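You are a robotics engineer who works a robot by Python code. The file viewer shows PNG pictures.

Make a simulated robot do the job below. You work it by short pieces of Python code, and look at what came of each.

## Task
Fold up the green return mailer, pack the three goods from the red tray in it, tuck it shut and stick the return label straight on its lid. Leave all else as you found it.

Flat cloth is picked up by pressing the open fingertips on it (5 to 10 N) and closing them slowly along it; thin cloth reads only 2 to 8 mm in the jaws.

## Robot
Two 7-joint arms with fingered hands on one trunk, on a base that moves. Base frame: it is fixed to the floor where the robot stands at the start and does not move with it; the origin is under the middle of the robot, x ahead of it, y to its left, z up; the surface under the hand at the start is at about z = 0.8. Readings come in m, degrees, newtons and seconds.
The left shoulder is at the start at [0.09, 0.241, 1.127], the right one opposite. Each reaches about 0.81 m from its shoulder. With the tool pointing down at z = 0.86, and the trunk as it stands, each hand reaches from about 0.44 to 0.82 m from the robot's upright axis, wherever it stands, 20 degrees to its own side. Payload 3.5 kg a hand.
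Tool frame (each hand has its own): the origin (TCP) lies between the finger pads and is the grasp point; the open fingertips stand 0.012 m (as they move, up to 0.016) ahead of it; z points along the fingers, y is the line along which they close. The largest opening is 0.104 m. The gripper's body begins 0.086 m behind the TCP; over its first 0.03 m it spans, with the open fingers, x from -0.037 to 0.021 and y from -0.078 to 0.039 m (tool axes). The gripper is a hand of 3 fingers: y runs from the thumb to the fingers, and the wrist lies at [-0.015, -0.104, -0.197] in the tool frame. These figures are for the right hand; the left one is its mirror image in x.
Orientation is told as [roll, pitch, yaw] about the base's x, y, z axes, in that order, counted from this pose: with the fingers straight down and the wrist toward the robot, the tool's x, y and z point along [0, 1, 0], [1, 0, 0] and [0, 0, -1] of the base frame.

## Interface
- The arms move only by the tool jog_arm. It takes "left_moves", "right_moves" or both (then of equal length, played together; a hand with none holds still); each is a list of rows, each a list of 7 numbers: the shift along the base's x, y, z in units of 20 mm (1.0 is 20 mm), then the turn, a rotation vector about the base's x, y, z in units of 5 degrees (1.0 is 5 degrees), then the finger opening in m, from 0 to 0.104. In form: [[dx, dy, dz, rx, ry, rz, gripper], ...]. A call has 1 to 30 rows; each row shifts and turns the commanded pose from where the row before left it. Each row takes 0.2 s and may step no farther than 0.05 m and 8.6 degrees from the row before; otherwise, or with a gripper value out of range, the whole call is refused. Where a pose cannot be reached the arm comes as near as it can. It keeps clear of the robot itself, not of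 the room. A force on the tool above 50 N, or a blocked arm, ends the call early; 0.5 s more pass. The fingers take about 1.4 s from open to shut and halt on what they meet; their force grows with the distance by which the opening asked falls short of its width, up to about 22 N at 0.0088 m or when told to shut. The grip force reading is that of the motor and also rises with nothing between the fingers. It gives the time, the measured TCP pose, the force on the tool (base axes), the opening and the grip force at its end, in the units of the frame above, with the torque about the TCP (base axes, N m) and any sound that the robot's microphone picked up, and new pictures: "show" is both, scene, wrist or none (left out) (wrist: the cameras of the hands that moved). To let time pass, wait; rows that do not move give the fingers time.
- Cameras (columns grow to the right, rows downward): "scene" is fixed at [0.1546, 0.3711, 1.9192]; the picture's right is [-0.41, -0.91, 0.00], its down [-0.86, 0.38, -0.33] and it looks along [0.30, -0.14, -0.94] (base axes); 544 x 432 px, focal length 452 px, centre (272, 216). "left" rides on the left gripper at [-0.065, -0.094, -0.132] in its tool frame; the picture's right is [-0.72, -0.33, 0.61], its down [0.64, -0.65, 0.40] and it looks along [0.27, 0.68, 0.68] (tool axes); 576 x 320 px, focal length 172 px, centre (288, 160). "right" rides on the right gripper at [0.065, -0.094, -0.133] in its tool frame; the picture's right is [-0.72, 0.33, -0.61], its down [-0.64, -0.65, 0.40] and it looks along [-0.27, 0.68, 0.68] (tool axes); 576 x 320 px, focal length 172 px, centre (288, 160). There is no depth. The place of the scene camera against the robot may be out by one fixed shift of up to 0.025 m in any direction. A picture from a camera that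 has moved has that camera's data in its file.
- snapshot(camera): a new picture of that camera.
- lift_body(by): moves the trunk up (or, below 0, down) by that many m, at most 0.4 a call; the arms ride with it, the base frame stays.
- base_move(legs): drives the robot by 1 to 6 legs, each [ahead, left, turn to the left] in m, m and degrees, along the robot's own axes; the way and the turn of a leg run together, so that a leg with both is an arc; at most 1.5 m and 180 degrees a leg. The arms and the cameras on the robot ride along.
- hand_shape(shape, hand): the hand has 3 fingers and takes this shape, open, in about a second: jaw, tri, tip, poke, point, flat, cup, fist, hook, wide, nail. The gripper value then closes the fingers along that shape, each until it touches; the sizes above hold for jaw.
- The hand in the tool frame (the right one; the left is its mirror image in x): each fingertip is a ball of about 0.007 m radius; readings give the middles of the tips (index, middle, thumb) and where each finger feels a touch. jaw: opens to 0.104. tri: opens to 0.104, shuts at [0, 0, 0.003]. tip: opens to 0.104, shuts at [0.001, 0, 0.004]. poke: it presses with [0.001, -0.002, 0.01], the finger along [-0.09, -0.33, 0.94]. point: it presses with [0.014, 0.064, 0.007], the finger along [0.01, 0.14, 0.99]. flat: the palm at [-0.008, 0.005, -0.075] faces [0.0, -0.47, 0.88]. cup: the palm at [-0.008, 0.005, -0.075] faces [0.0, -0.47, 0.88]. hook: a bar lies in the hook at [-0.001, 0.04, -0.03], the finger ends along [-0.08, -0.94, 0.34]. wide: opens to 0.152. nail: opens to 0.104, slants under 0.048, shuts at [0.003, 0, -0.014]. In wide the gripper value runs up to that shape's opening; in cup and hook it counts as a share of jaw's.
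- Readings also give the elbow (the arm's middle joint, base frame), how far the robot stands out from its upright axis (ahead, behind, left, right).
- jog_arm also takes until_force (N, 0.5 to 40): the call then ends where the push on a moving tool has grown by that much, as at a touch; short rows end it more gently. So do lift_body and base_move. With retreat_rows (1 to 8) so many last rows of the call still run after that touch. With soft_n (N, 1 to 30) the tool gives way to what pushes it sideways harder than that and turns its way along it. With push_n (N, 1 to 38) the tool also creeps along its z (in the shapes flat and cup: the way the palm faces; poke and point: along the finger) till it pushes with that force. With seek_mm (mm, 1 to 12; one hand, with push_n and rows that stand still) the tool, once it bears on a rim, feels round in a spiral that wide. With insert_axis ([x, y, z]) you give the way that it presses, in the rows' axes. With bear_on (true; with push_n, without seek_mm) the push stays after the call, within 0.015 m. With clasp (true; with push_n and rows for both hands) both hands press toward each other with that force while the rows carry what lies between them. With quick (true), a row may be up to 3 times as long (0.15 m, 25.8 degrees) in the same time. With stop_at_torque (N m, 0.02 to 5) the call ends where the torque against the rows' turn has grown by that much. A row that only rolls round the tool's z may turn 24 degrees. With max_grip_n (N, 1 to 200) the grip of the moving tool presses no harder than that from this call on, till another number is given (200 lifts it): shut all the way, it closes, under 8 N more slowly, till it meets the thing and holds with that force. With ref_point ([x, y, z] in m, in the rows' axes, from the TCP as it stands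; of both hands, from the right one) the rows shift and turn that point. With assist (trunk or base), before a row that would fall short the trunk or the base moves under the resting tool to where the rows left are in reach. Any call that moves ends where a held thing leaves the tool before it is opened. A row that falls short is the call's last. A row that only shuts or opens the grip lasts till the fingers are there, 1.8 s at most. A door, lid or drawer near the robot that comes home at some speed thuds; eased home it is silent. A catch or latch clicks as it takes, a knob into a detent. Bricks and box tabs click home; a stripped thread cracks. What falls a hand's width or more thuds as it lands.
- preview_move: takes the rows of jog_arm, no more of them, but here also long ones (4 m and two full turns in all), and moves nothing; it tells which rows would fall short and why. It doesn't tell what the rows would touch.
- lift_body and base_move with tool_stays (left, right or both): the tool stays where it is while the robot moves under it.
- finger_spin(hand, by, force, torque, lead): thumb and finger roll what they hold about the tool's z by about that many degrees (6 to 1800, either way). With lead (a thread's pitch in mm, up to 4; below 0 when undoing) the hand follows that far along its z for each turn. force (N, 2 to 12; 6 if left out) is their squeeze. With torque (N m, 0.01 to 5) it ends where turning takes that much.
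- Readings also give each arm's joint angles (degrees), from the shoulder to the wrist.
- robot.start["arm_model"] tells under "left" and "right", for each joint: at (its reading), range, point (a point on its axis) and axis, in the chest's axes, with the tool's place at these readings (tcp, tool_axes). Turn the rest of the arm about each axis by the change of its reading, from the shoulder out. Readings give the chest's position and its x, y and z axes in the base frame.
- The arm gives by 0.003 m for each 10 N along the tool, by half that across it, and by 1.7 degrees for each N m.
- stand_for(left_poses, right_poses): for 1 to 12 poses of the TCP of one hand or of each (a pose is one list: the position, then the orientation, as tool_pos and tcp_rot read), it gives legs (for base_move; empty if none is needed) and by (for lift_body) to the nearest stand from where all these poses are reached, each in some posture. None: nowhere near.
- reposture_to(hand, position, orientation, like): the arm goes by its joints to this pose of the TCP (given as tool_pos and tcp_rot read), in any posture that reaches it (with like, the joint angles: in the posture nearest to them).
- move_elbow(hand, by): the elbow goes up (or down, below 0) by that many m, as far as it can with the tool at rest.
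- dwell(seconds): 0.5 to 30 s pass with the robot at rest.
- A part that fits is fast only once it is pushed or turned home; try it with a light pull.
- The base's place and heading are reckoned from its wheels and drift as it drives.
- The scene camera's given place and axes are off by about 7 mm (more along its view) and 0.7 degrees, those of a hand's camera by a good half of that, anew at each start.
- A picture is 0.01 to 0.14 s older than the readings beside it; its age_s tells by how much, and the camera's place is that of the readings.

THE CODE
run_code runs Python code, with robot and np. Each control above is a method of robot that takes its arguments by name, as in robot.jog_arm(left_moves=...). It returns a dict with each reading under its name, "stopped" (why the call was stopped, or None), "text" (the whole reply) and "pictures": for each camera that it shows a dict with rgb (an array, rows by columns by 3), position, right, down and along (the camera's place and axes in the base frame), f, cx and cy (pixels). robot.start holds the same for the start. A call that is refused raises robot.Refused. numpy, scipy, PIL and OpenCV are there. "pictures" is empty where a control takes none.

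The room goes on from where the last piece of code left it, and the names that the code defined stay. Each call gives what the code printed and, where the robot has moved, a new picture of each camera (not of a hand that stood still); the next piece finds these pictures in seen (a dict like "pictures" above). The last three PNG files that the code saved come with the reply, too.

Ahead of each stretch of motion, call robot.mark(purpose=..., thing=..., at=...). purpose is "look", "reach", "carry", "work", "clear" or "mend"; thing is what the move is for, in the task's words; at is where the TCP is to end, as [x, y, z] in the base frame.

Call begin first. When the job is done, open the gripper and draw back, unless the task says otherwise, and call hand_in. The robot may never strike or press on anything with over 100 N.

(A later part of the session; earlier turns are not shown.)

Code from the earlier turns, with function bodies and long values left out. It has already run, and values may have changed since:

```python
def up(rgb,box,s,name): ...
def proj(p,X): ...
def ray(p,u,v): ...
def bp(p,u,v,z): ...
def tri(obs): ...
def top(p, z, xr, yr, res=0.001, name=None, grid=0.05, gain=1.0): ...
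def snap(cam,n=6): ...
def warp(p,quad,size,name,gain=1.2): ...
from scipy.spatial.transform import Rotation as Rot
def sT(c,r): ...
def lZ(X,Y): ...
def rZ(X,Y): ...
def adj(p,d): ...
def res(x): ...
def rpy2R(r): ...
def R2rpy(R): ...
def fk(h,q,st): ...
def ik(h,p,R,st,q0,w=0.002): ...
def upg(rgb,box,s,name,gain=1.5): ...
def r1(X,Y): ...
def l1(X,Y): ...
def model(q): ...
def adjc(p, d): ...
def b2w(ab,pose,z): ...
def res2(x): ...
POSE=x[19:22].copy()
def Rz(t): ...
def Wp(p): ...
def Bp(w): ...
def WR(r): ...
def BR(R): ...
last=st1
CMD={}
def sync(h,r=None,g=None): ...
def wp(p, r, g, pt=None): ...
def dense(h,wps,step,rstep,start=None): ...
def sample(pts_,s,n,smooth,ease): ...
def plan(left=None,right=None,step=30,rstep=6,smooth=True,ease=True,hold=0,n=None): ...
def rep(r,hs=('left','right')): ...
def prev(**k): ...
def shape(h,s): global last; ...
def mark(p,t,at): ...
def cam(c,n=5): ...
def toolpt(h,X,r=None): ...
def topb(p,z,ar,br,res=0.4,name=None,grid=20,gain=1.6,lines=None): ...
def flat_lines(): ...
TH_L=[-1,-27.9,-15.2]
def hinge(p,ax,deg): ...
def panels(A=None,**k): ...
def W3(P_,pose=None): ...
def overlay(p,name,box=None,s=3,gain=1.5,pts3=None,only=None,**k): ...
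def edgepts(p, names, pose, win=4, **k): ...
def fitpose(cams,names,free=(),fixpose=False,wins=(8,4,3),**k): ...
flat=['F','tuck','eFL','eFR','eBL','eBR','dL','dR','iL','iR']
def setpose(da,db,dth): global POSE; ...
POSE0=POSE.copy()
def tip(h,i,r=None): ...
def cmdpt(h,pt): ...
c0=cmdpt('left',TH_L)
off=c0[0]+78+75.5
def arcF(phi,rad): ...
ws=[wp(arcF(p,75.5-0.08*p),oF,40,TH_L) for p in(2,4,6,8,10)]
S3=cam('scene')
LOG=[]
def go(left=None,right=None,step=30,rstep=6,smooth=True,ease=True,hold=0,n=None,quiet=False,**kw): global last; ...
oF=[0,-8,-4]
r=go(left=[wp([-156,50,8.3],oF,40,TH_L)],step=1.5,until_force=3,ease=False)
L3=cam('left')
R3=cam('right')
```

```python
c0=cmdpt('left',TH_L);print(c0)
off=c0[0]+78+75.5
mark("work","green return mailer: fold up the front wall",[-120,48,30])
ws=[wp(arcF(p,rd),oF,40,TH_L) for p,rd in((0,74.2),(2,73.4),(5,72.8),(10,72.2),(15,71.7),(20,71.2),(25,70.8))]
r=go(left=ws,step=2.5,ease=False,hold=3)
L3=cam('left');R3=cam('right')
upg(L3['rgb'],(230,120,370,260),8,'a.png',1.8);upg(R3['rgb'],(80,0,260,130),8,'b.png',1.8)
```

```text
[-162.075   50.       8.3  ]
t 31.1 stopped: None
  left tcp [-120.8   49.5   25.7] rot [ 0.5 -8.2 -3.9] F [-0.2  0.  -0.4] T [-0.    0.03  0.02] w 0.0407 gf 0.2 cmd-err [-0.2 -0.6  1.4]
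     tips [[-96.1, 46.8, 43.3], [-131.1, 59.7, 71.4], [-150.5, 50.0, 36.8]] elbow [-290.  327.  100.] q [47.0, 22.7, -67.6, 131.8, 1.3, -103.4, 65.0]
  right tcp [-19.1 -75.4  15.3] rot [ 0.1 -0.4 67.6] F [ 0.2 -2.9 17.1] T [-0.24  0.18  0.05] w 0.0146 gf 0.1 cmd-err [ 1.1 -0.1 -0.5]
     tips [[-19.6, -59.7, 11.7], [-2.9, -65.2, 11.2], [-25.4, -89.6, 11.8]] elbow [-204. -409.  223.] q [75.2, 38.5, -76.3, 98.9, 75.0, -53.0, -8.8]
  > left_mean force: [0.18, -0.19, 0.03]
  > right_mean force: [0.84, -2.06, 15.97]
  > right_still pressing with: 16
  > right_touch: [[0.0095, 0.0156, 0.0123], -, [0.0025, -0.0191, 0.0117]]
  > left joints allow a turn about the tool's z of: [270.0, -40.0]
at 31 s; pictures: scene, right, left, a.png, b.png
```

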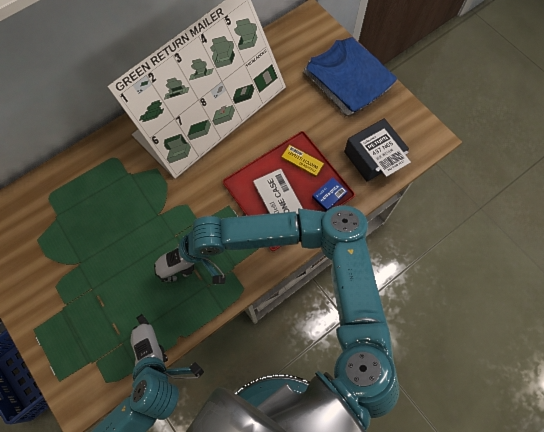

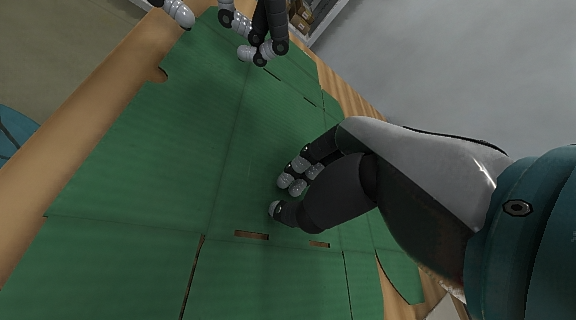

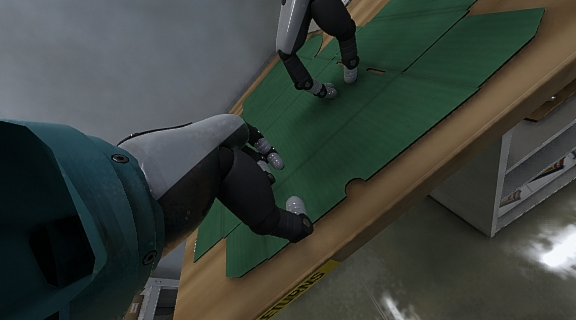

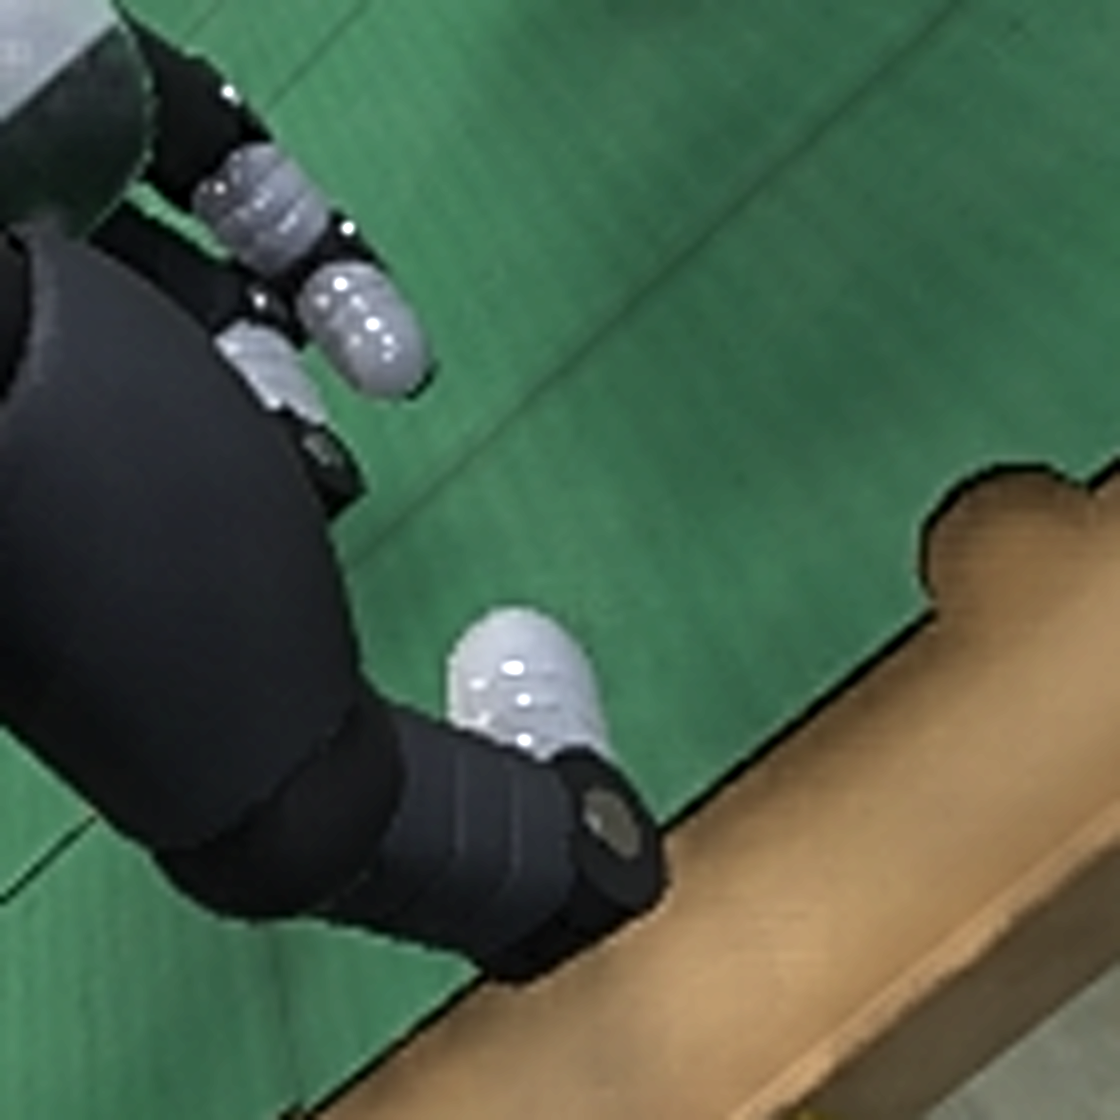

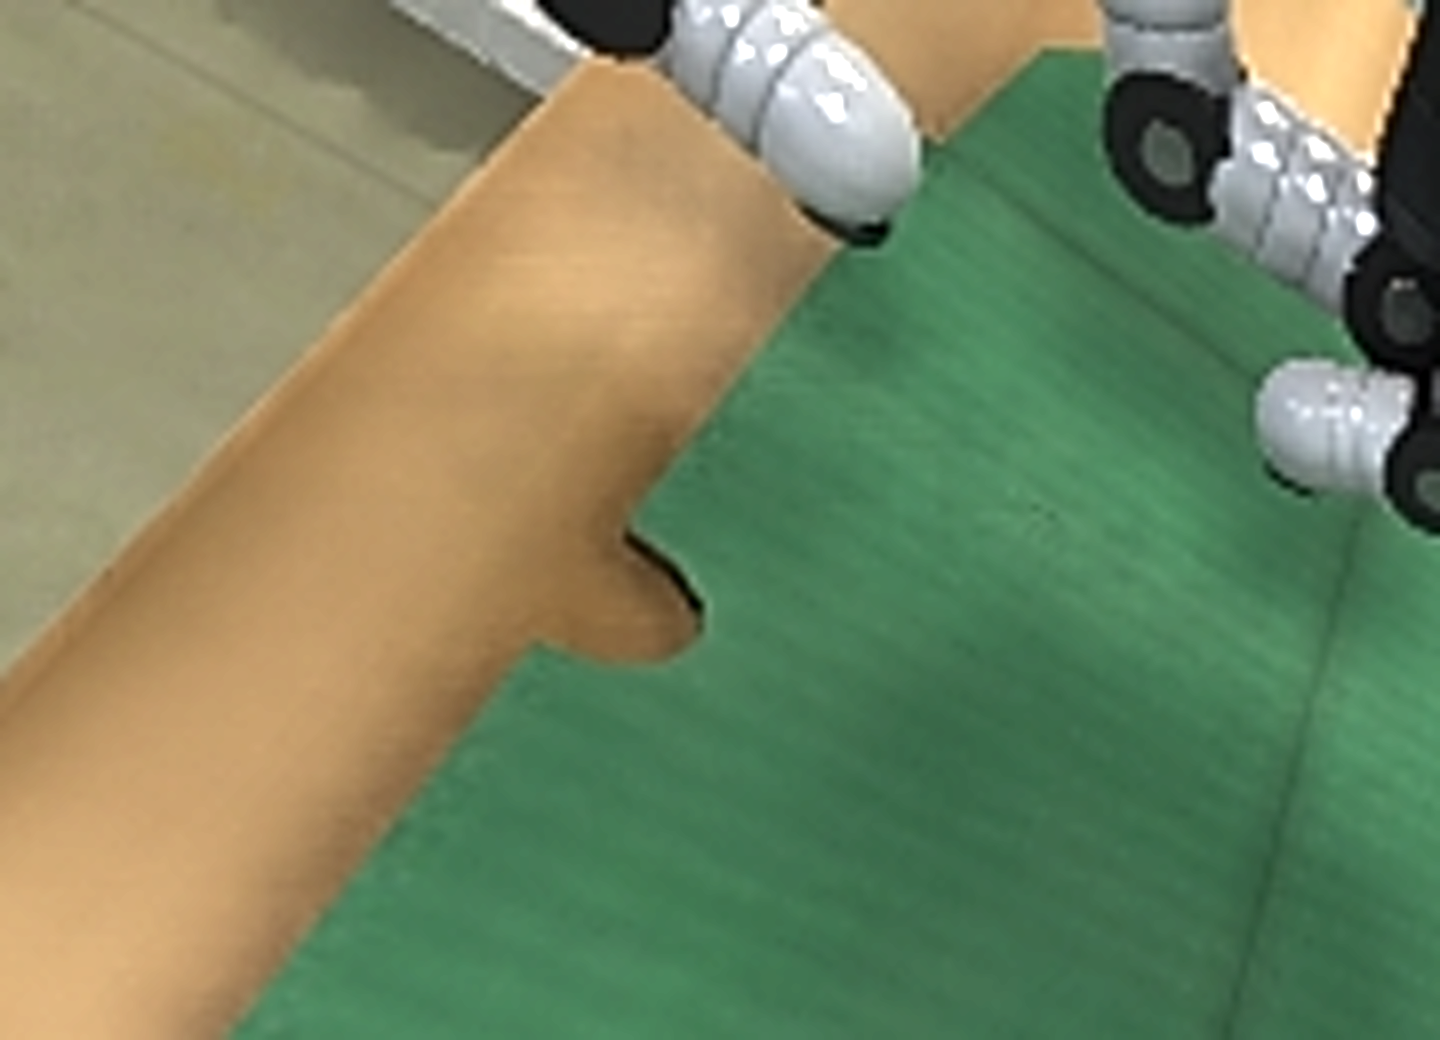

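```python
S3=cam('scene')
xs=fitpose([S3],flat,free=('F',));xl=fitpose([L3],flat,free=('F',));xr=fitpose([R3],flat)
SOFF=Rz(POSE[2])[:2,:2]@np.array([1.5,1.0])/1000
POSE=np.r_[xs[:2]-SOFF,xs[2]]
sv=POSE.copy();POSE=POSE0.copy()
# table edges in the first box frame
for nm,uv in(('front-left corner',(66,432)),):
    pass
topb(S3,0,(-260,420),(-420,400),0.7,'a.png',grid=50)
POSE=sv
TG=np.r_[POSE0[:2]+Rz(POSE0[2])[:2,:2]@np.array([-0.049,0.058]),POSE0[2]]
sync('right',g=0.016)
def carried(h,p0,p1):
    Rr=Rz(p1[2]-p0[2]);return [Rr@(CMD[h][0]-np.r_[p0[:2],0])+np.r_[p1[:2],0],Rr@CMD[h][1],CMD[h][2]]
w=carried('right',POSE,TG);print(Bp(w[0]))
prev(right=[w],step=10)
```

```text
n [171] rms 0.43 shift [2.4 1.5] turn -0.48 {'F': np.float64(1.4)}
n [96] rms 0.55 shift [ 0.8 -1.9] turn -0.40 {'F': np.float64(2.1)}
n [71] rms 0.66 shift [-0.   2.5] turn -0.41 {}
[-72.08562788 -19.04446696  15.3       ]
8 rows: every row is in reach
right fingertips at the last pose, as now bent (base frame): [[0.414, 0.544, 0.802], [0.431, 0.543, 0.802], [0.416, 0.514, 0.803]]
at 31 s; pictures: scene, a.png
```

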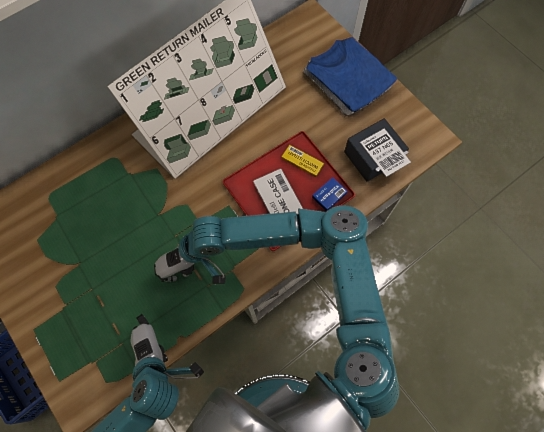

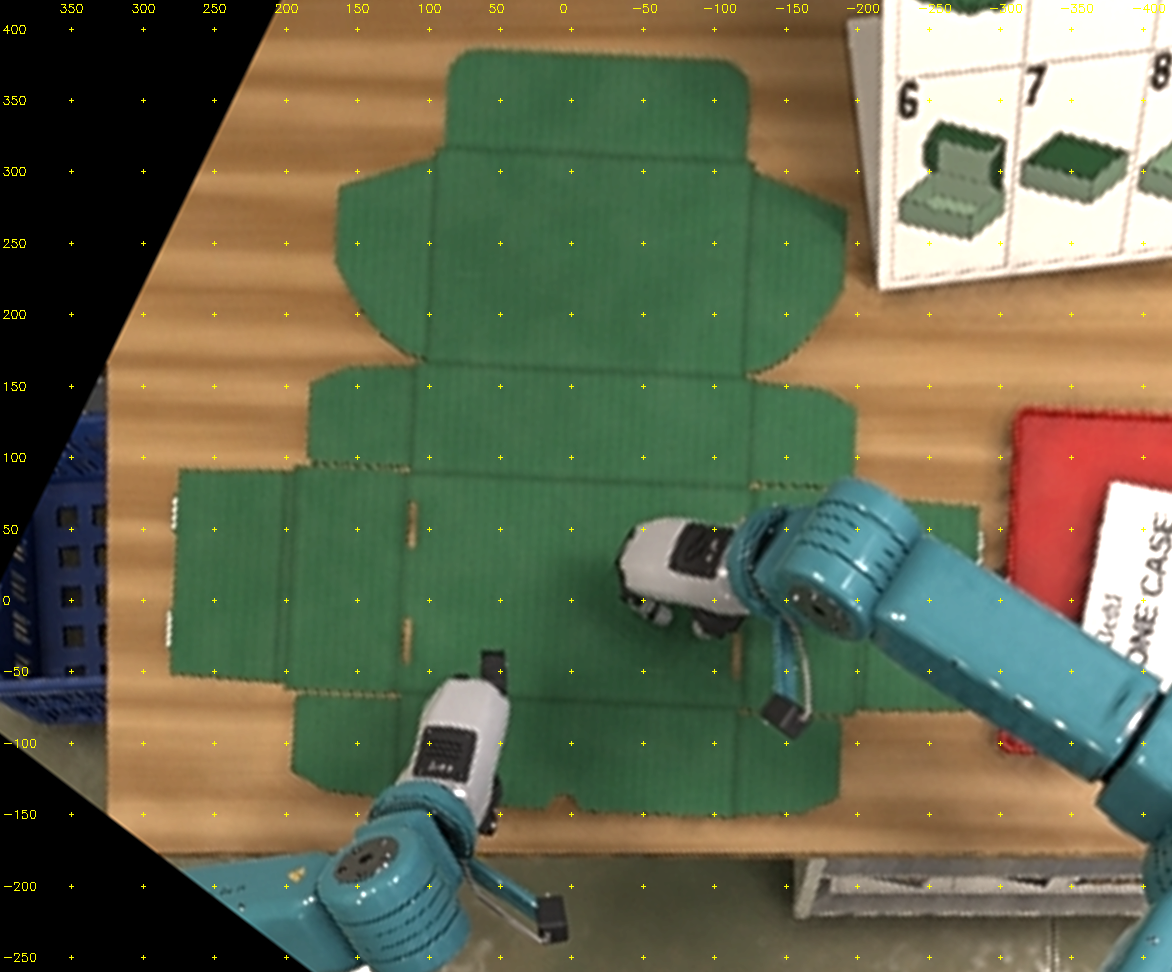

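```python
TG=np.r_[POSE0[:2]+Rz(POSE0[2])[:2,:2]@np.array([-0.049,0.068]),POSE0[2]]
sv=POSE.copy();POSE=TG.copy()
def chk(h,ws,q=None):
    q=np.array(last[h+'_joint angles']) if q is None else q
    for w in ws:
        q,e=ik(h,w[0],w[1],last,q);pp=fk(h,q,last)[2];print(h,np.round(Bp(w[0])),np.round(BR(w[1])),'q',np.round(q),'err %.1f'%e,'elbow',np.round(Bp(pp[3])),'wrist',np.round(Bp(pp[5])))
for yaw in(-10,-30,-45):
    chk('left',[wp([-172,25,20],[0,-28,yaw],40,TH_L),wp([-168,25,-12],[0,-28,yaw],40,TH_L),wp([-150,25,-10],[0,-28,yaw],40,TH_L),wp([-135,25,38],[0,-20,yaw],40,TH_L),wp([-88,25,60],[0,-10,yaw],40,TH_L),wp([-55,25,60],[0,-5,yaw],40,TH_L),wp([-85,25,110],[0,-5,yaw],40,TH_L)])
    print()
POSE=sv
```

```text
left [-141.   20.   20.] [ -0. -28. -10.] q [  54.   35. -109.  144.  -37. -106.   88.] err 5.2 elbow [-230.  325.  126.] wrist [-323.   61.  137.]
left [-137.   20.  -12.] [ -0. -28. -10.] q [  54.   37. -110.  140.  -37.  -99.   92.] err 0.0 elbow [-236.  335.  129.] wrist [-316.   67.  113.]
left [-119.   20.  -10.] [ -0. -28. -10.] q [  56.   37. -108.  139.  -33.  -97.   93.] err 0.0 elbow [-230.  338.  137.] wrist [-298.   67.  115.]
left [-104.   21.   33.] [  0. -20. -10.] q [  89.   27. -121.  144.    1. -104.  112.] err 5.6 elbow [-133.  293.  251.] wrist [-263.   56.  180.]
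left [-58.  21.  50.] [ -0. -10. -10.] q [  97.   34. -111.  138.   23.  -86.  104.] err 0.0 elbow [-140.  325.  297.] wrist [-191.   59.  226.]
left [-26.  21.  47.] [ -0.  -5. -10.] q [  99.   35. -109.  130.   33.  -77.   97.] err 0.0 elbow [-140.  327.  309.] wrist [-143.   57.  235.]
left [-56.  21.  97.] [ -0.  -5. -10.] q [ 105.   36. -104.  138.   41.  -84.   99.] err 0.0 elbow [-141.  330.  337.] wrist [-173.   57.  285.]

left [-144.   10.   20.] [  0. -28. -30.] q [  70.   46. -124.  144.  -40.  -77.   97.] err 12.2 elbow [-216.  377.  197.] wrist [-299.  120.  123.]
left [-140.   10.  -12.] [  0. -28. -30.] q [  70.   45. -124.  141.  -36.  -77.   97.] err 0.0 elbow [-213.  371.  193.] wrist [-292.  115.  113.]
left [-122.   10.  -10.] [  0. -28. -30.] q [  73.   45. -123.  140.  -33.  -74.   98.] err 0.0 elbow [-208.  373.  203.] wrist [-274.  115.  115.]
left [-107.   10.   33.] [ -0. -20. -30.] q [ 105.   34. -137.  144.   -9.  -72.  113.] err 9.0 elbow [-142.  331.  322.] wrist [-232.  109.  179.]
left [-61.  11.  50.] [  0. -10. -30.] q [ 117.   33. -132.  138.   17.  -58.  105.] err 0.0 elbow [-143.  325.  378.] wrist [-173.   92.  226.]
left [-29.  11.  47.] [ -0.  -5. -30.] q [ 121.   30. -133.  129.   29.  -48.  100.] err 0.0 elbow [-140.  311.  399.] wrist [-127.   85.  235.]
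left [-59.  11.  97.] [ -0.  -5. -30.] q [ 130.   32. -130.  137.   38.  -51.   99.] err 0.0 elbow [-159.  319.  438.] wrist [-157.   85.  285.]

left [-149.    3.   20.] [ -0. -28. -45.] q [  79.   54. -125.  144.  -35.  -52.   94.] err 5.0 elbow [-228.  408.  238.] wrist [-265.  150.  137.]
left [-145.    3.  -12.] [ -0. -28. -45.] q [  76.   52. -125.  139.  -37.  -54.   95.] err 0.0 elbow [-224.  399.  223.] wrist [-265.  145.  113.]
left [-127.    3.  -10.] [ -0. -28. -45.] q [  78.   52. -124.  138.  -35.  -51.   96.] err 0.0 elbow [-219.  398.  231.] wrist [-247.  145.  115.]
left [-112.    3.   33.] [  0. -20. -45.] q [  91.   51. -120.  143.   -6.  -52.   85.] err 0.0 elbow [-198.  394.  276.] wrist [-218.  131.  183.]
left [-66.   4.  50.] [  0. -10. -45.] q [ 107.   44. -120.  135.   24.  -45.   77.] err 0.0 elbow [-169.  369.  335.] wrist [-152.  112.  226.]
left [-34.   5.  47.] [  0.  -5. -45.] q [ 112.   39. -122.  126.   38.  -39.   70.] err 0.0 elbow [-155.  348.  359.] wrist [-109.  101.  235.]
left [-64.   5.  97.] [  0.  -5. -45.] q [ 120.   42. -121.  135.   45.  -44.   70.] err 0.0 elbow [-169.  358.  392.] wrist [-139.  101.  285.]
at 31 s; pictures: none, as the robot has not moved
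```

```python
d=Rz(POSE0[2])@np.array([-0.053,0.070,0])
mark("carry","green return mailer: slide it to the table's edge",[np.array(last['right_tool_pos'])+d,0,0])
b0=last['robot x, y, heading']
last=r=robot.base_move(legs=[[-0.053,0.070,0]]);LOG.append(r)
print(b0,r['robot x, y, heading'])
POSE=POSE+[d[0],d[1],0]
for h in('left','right'): sync(h)
rep(r)
S3=cam('scene');L3=cam('left');R3=cam('right')
xs=fitpose([S3],flat,free=('F',));xl=fitpose([L3],flat,free=('F',));xr=fitpose([R3],flat)
topb(S3,0,(-260,420),(-420,400),0.7,'a.png',grid=50,lines=flat_lines())
topb(L3,2.5,(-200,120),(-220,220),0.35,'b.png',lines=flat_lines());topb(R3,2.5,(-200,120),(-220,220),0.35,'c.png',lines=flat_lines())
```

```text
[-0.0439, 0.4399, 14.1] [-0.1114, 0.4978, 13.9]
t 32.9 stopped: None
  left tcp [-122.1   47.6   26.7] rot [ 0.3 -8.2 -3.4] F [-0.3 -0.  -0.1] T [-0.01  0.    0.  ] w 0.0407 gf 0.1 cmd-err [0. 0. 0.]
     tips [[-97.5, 45.2, 44.3], [-132.5, 57.9, 72.3], [-151.8, 47.9, 37.8]] elbow [-293.  326.   99.] q [47.0, 22.7, -67.6, 131.8, 1.3, -103.4, 65.0]
  right tcp [-19.3 -75.8  14.7] rot [ 0.2 -0.6 67.9] F [ 0.3  0.6 14. ] T [-0.01  0.09  0.  ] w 0.0175 gf 0.0 cmd-err [0. 0. 0.]
     tips [[-19.1, -59.4, 10.5], [-3.2, -65.4, 10.6], [-29.5, -85.8, 12.4]] elbow [-199. -412.  220.] q [75.0, 38.5, -76.3, 99.0, 75.0, -52.7, -8.7]
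  > right_touch: [[0.0095, 0.0151, 0.0123], [-0.0076, 0.0128, 0.0117], [0.0088, -0.0139, 0.0118]]
n [18] rms 0.97 shift [-16.1   1.3] turn 0.75 {'F': np.float64(0.0)}
n [12] rms 0.50 shift [-10.9 -29.3] turn 5.56 {'F': np.float64(0.0)}
n [11] rms 0.14 shift [-24.5  33.2] turn -1.46 {}
at 33 s; pictures: scene, right, left, a.png, b.png, c.png
```

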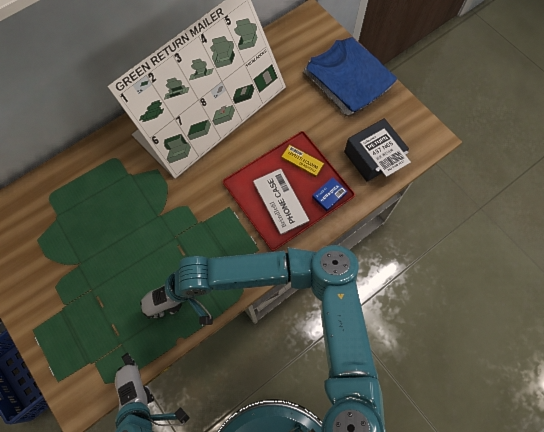

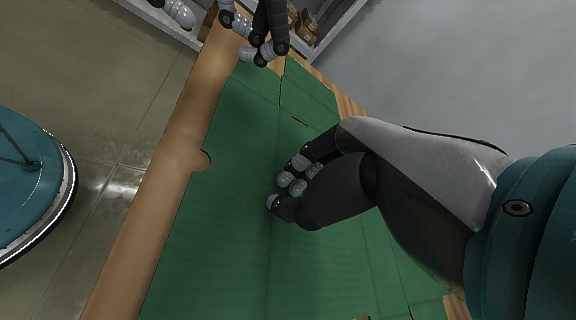

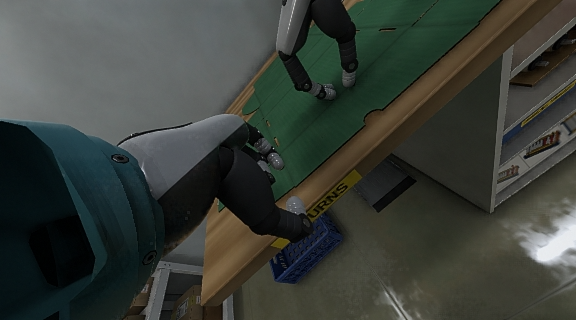

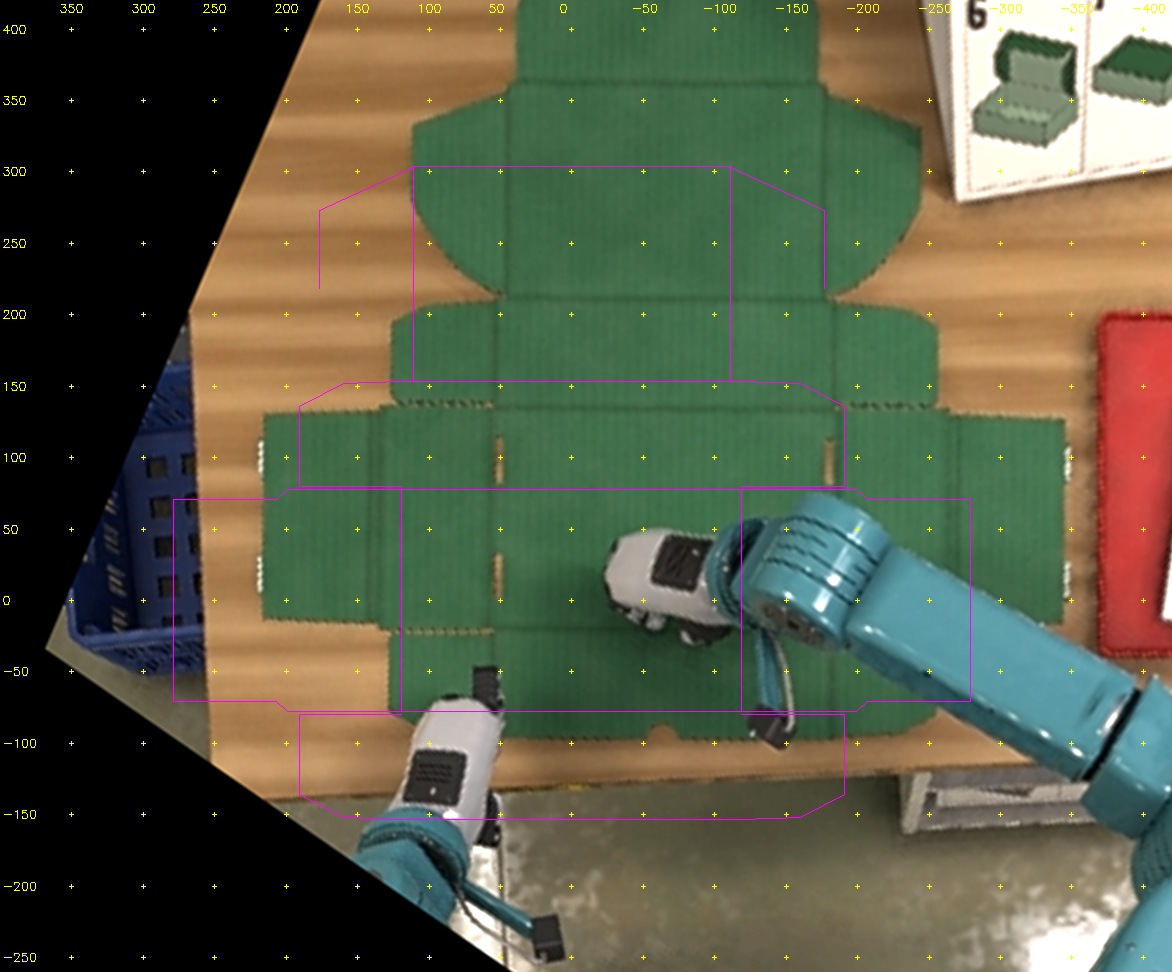

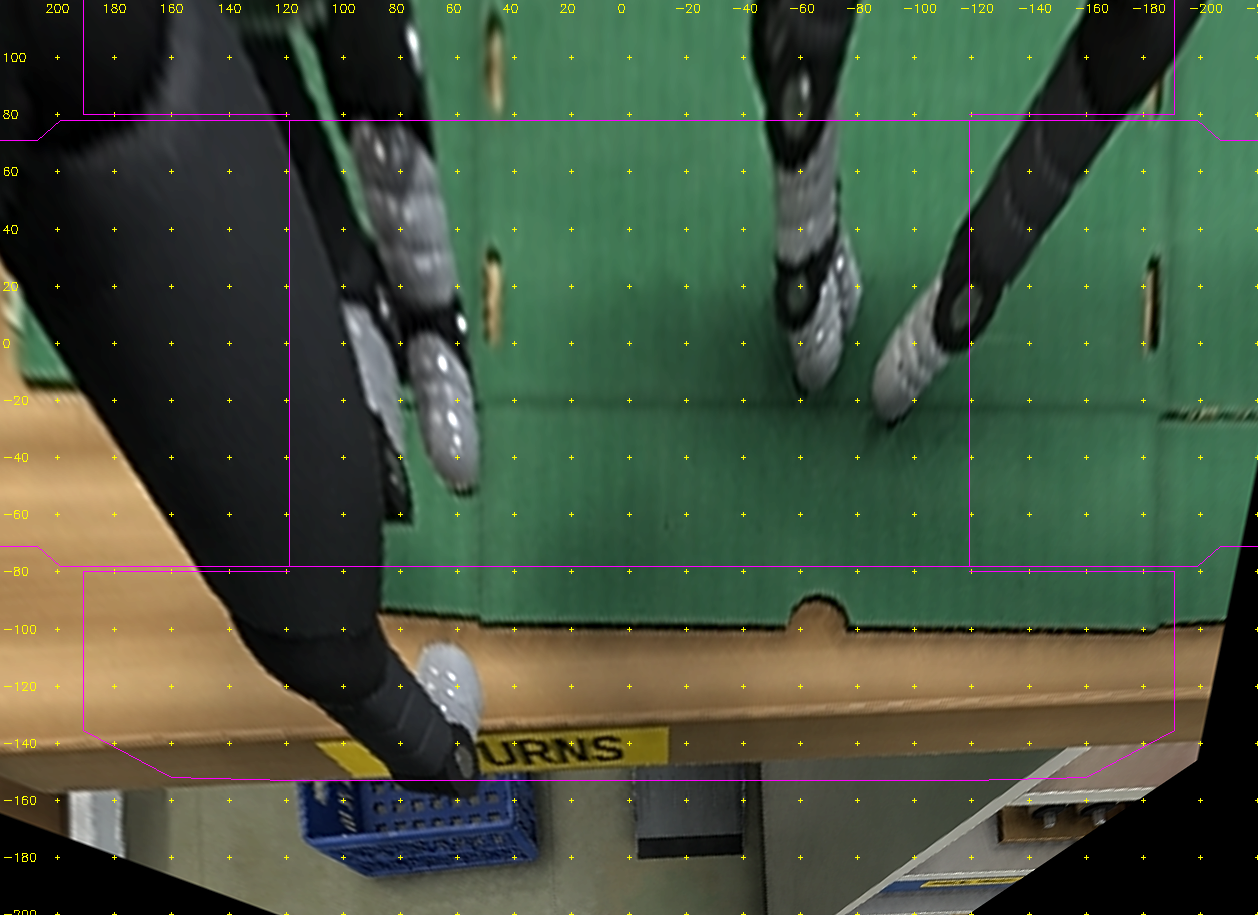

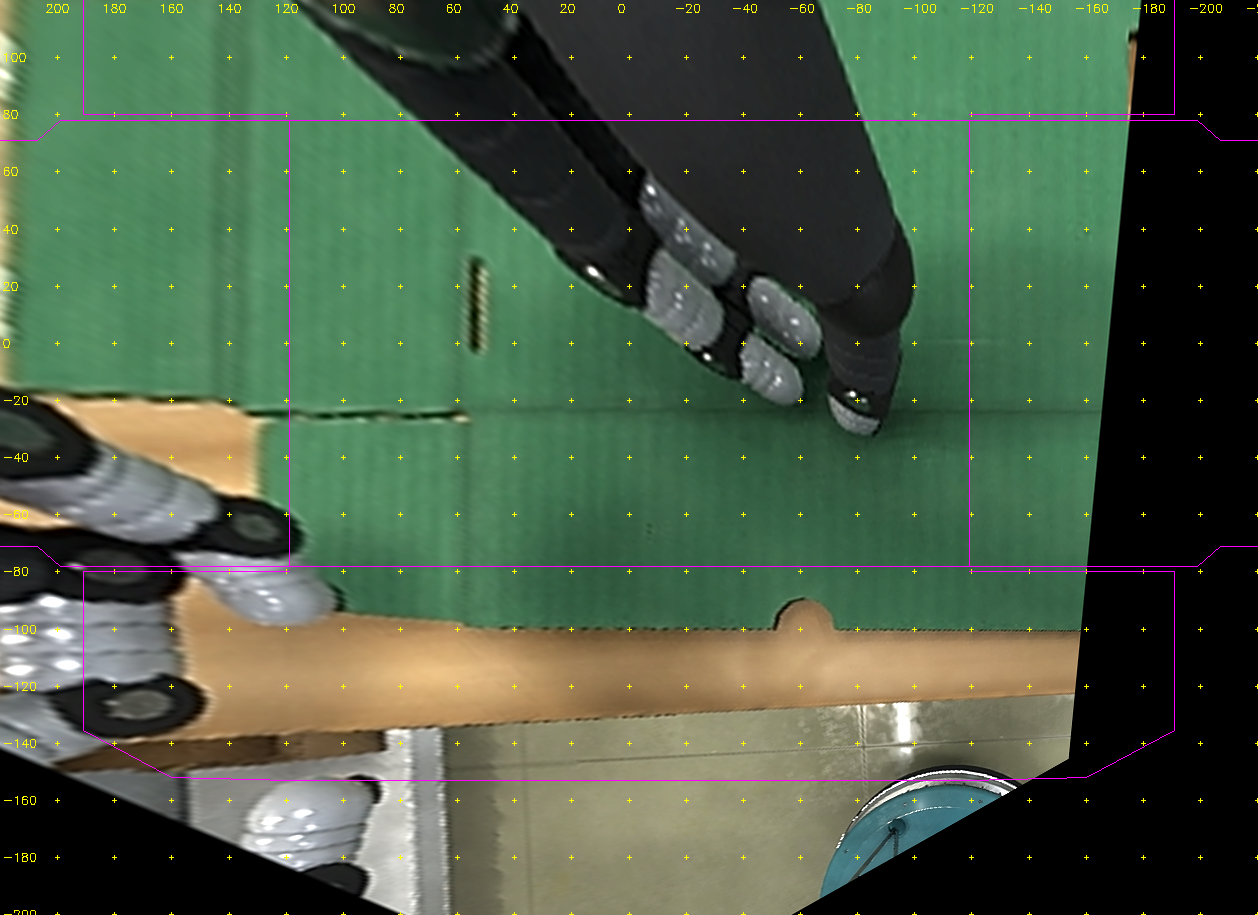

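```python
PT=POSE.copy()
setpose(56,-65,0)
xs=fitpose([S3],flat,free=('F',));xl=fitpose([L3],flat,free=('F',));xr=fitpose([R3],flat)
POSE=(xl[:3]+xr[:3])/2;SOFF=xs[:2]-POSE[:2];print(POSE,xs,SOFF)
mark("mend","green return mailer: press on the base with the pads",[5,-115,25])
r=go(right=[wp([-55,-25,40],[0,0,72],40),wp([-10,-90,50],[0,-8,82],90)],step=22,quiet=True)
shape('right','flat');rep(last)
L3=cam('left');R3=cam('right')
upg(L3['rgb'],(230,0,480,140),6,'a.png',1.8);upg(R3['rgb'],(0,0,576,320),2.5,'b.png',1.8)
```

```text
n [173] rms 0.46 shift [0.2 0.7] turn -0.38 {'F': np.float64(0.3)}
n [68] rms 0.38 shift [ 4.3 -0.8] turn -0.61 {'F': np.float64(-4.1)}
n [74] rms 0.46 shift [-2.6  4.5] turn -0.34 {}
[0.4855344  0.56793055 0.18368837] [0.48506826 0.56663792 0.18534738 0.26873447] [-0.00046614 -0.00129263]
right flat [[0.0122, 0.0945, -0.0216], [-0.0117, 0.1014, -0.015], [0.0465, 0.0523, -0.0446]] None
t 35.6 stopped: None
  left tcp [-179.4  109.3   26.3] rot [ 0.4 -8.2 -2.8] F [-0.9  0.1 -0.4] T [ 0.01 -0.02  0.02] w 0.0407 gf 0.1 cmd-err [-0.5 -0.   0.4]
     tips [[-154.7, 107.1, 43.9], [-189.9, 119.4, 72.0], [-209.1, 109.2, 37.4]] elbow [-353.  386.   99.] q [47.0, 22.7, -67.6, 131.8, 1.3, -103.4, 65.0]
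  right tcp [-11.5 -90.5  50.6] rot [ 0.2 -8.  82.2] F [ 0.3 -0.3 -0.8] T [0.   0.02 0.03] w 0.0961 gf 0.1 cmd-err [ 1.5  0.5 -0.6]
     tips [[-11.1, 0.9, 85.2], [13.6, 5.4, 79.5], [-51.2, -39.0, 102.2]] elbow [-259. -356.  231.] q [75.1, 39.7, -64.2, 75.5, 104.5, -64.0, -55.5]
at 36 s; pictures: scene, right, a.png, b.png
```

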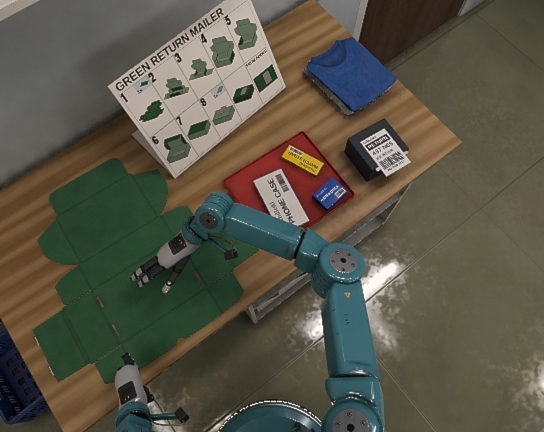

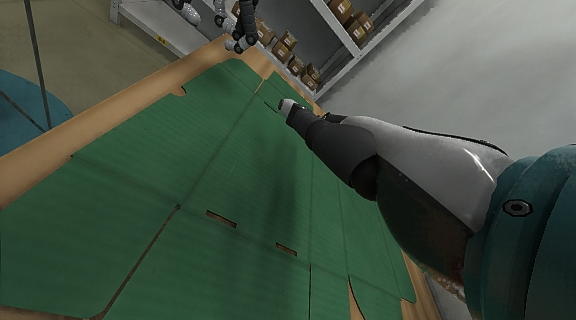

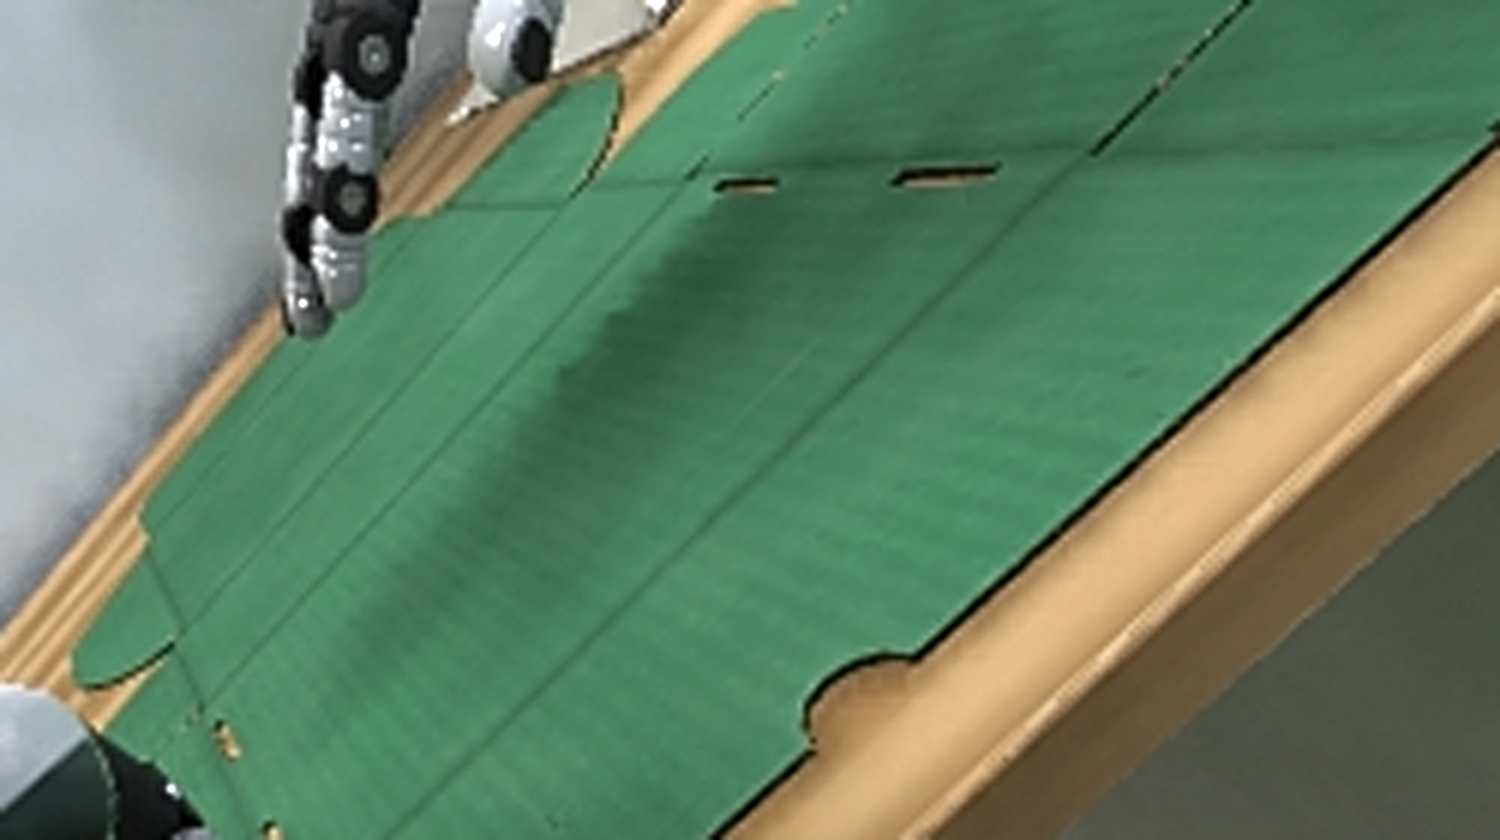

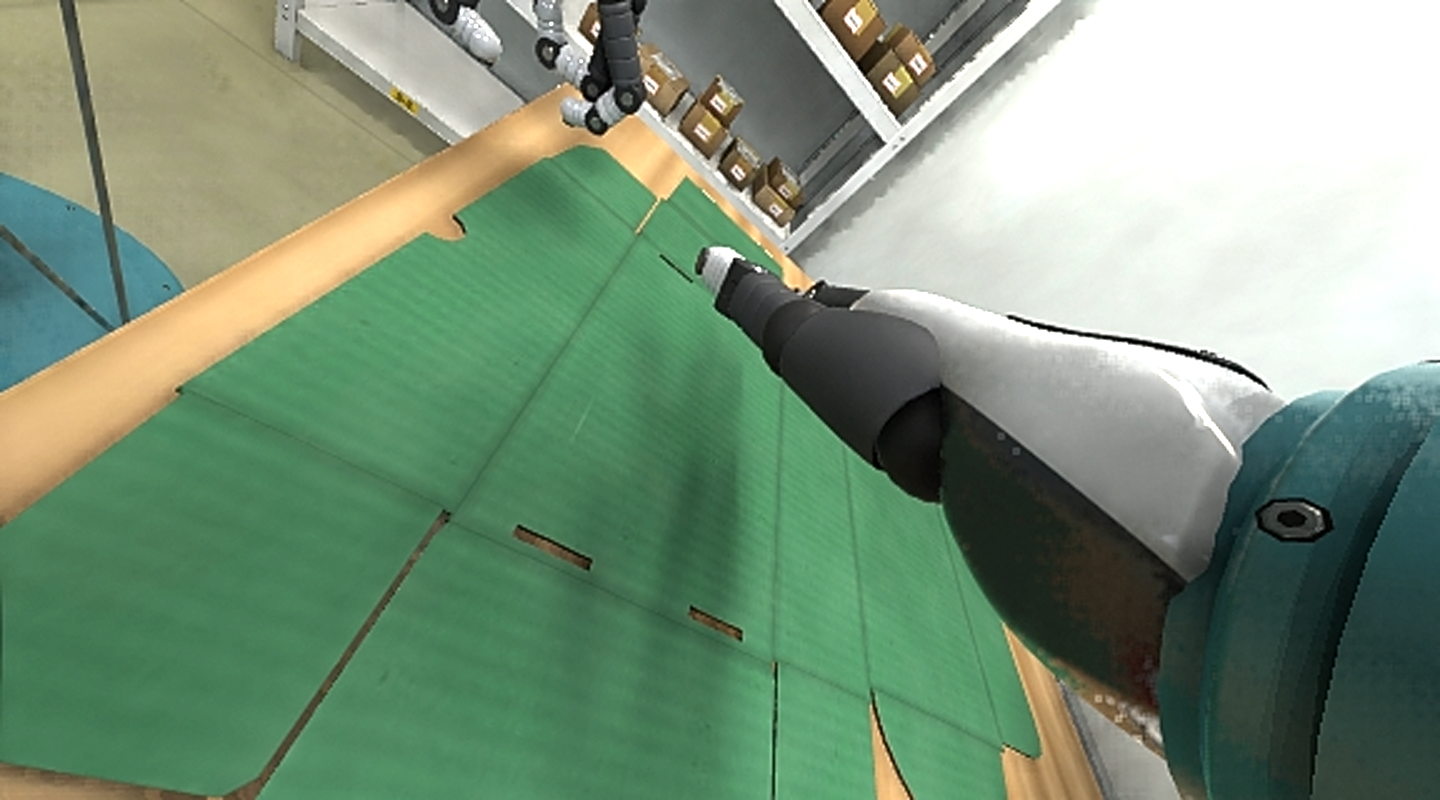

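```python
MID_R=[-11.7,101.4,-15];IDX_R=[12.2,94.5,-21.6]
oH=[-10,-6,84]
r=go(right=[wp([32,-14,24],oH,104,MID_R)],step=22,rstep=5,quiet=True)
r=go(right=[wp([32,-14,0],oH,104,MID_R)],step=4,until_force=6,ease=False)
print(cmdpt('right',MID_R))
```

```text
t 38.3 stopped: None
  left tcp [-179.5  109.2   26.2] rot [ 0.5 -8.1 -2.9] F [-0.   0.4  0. ] T [ 0.01 -0.01  0.  ] w 0.0407 gf 0.1 cmd-err [-0.4  0.1  0.5]
     tips [[-154.8, 106.9, 43.8], [-190.0, 119.2, 71.9], [-209.2, 109.2, 37.3]] elbow [-353.  386.   99.] q [47.0, 22.7, -67.6, 131.7, 1.3, -103.4, 65.1]
  right tcp [  12.9 -113.3  -24.7] rot [-10.2  -6.7  83.9] F [ 0.2 -1.2  3. ] T [ 0.31 -0.02 -0.01] w 0.0001 gf 0.1 cmd-err [-0.1  1.7 -2.6]
     tips [[6.7, -18.3, 9.6], [30.5, -9.7, 11.2], [-29.0, -57.1, 21.0]] elbow [-273. -353.  198.] q [67.9, 38.7, -64.8, 70.3, 100.6, -53.5, -69.9]
  > right_touch: [[0.0131, 0.0977, -0.0211], [-0.0093, 0.108, -0.0146], -]
  > right joints allow a turn about the tool's z of: [30.0, -50.0]
[ 32. -14.   0.]
at 38 s; pictures: scene, right
```

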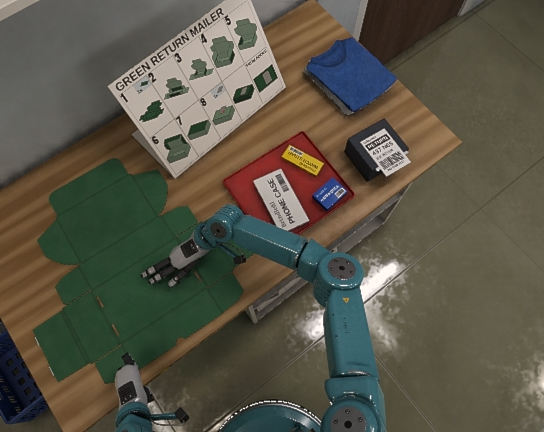

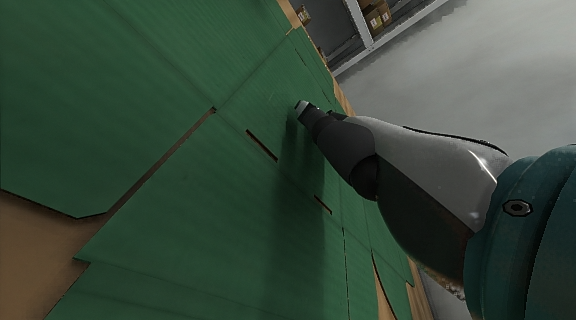

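```python
w0=wp([32,-14,-4],oH,104,MID_R);sv=list(CMD['right']);CMD['right']=w0;w1=carried('right',POSE,TG);CMD['right']=sv
mark("carry","green return mailer: slide it to the table's edge",w1)
print(Bp(w1[0]))
r=go(right=[w0,w1],step=9,rstep=1,hold=2,smooth=False)
POSE=TG.copy();rep(r)
S3=cam('scene');L3=cam('left');R3=cam('right')
xs=fitpose([S3],flat,wins=(12,8,4,3));xl=fitpose([L3],flat);xr=fitpose([R3],flat)
topb(S3,0,(-260,420),(-420,400),0.7,'a.png',grid=50,lines=flat_lines())
topb(L3,2.5,(-200,120),(-220,220),0.35,'b.png',lines=flat_lines())
```

```text
[-39.00387222 -47.54676169 -31.31093317]
t 41.2 stopped: None
  left tcp [-179.6  109.1   26.3] rot [ 0.5 -8.1 -2.9] F [ 0.3  0.  -0.6] T [0.03 0.   0.03] w 0.0407 gf 0.0 cmd-err [-0.3  0.2  0.4]
     tips [[-154.9, 106.8, 43.9], [-190.1, 119.2, 72.0], [-209.3, 109.1, 37.4]] elbow [-353.  386.   99.] q [47.0, 22.7, -67.5, 131.8, 1.3, -103.5, 65.0]
  right tcp [-36.3 -47.1 -27.4] rot [-10.1  -7.8  86.6] F [ 2.7 -2.   7.8] T [ 0.85  0.07 -0.25] w 0.0958 gf 0.0 cmd-err [-2.7 -0.5 -3.9]
     tips [[-46.9, 45.8, 8.6], [-23.9, 54.5, 7.8], [-80.8, 6.2, 19.4]] elbow [-276. -354.  191.] q [66.5, 39.4, -69.7, 85.1, 93.3, -46.8, -56.5]
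  > left_mean force: [-0.17, -0.01, -0.06]
  > right_mean force: [3.04, -1.56, 8.11]
  > right_touch: [[0.0136, 0.0953, -0.0207], [-0.0091, 0.1053, -0.0144], -]
  > right joints allow a turn about the tool's z of: [180.0, -130.0]
t 41.2 stopped: None
  left tcp [-118.8   52.7   26.3] rot [ 0.5 -8.1 -6.1] F [ 0.3  0.  -0.6] T [0.03 0.   0.03] w 0.0407 gf 0.0 cmd-err [-0.3  0.2  0.4]
     tips [[-94.3, 49.0, 43.9], [-128.7, 63.3, 72.0], [-148.5, 54.4, 37.4]] elbow [-276.  339.   99.] q [47.0, 22.7, -67.5, 131.8, 1.3, -103.5, 65.0]
  right tcp [  15.5 -111.3  -27.4] rot [-10.1  -7.8  83.4] F [ 2.6 -2.2  7.8] T [ 0.85  0.02 -0.25] w 0.0958 gf 0.0 cmd-err [-2.7 -0.3 -3.9]
     tips [[10.1, -18.0, 8.6], [33.6, -10.6, 7.8], [-25.9, -55.6, 19.4]] elbow [-241. -405.  191.] q [66.5, 39.4, -69.7, 85.1, 93.3, -46.8, -56.5]
  > left_mean force: [-0.17, -0.01, -0.06]
  > right_mean force: [3.04, -1.56, 8.11]
  > right_touch: [[0.0136, 0.0953, -0.0207], [-0.0091, 0.1053, -0.0144], -]
  > right joints allow a turn about the tool's z of: [180.0, -130.0]
n [23] rms 1.09 shift [-28.9  35.8] turn -7.30 {}
n [11] rms 0.42 shift [21.4 39.9] turn 21.47 {}
n [1] rms 0.01 shift [-0.3 12.2] turn -0.06 {}
at 41 s; pictures: scene, right, a.png, b.png
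```

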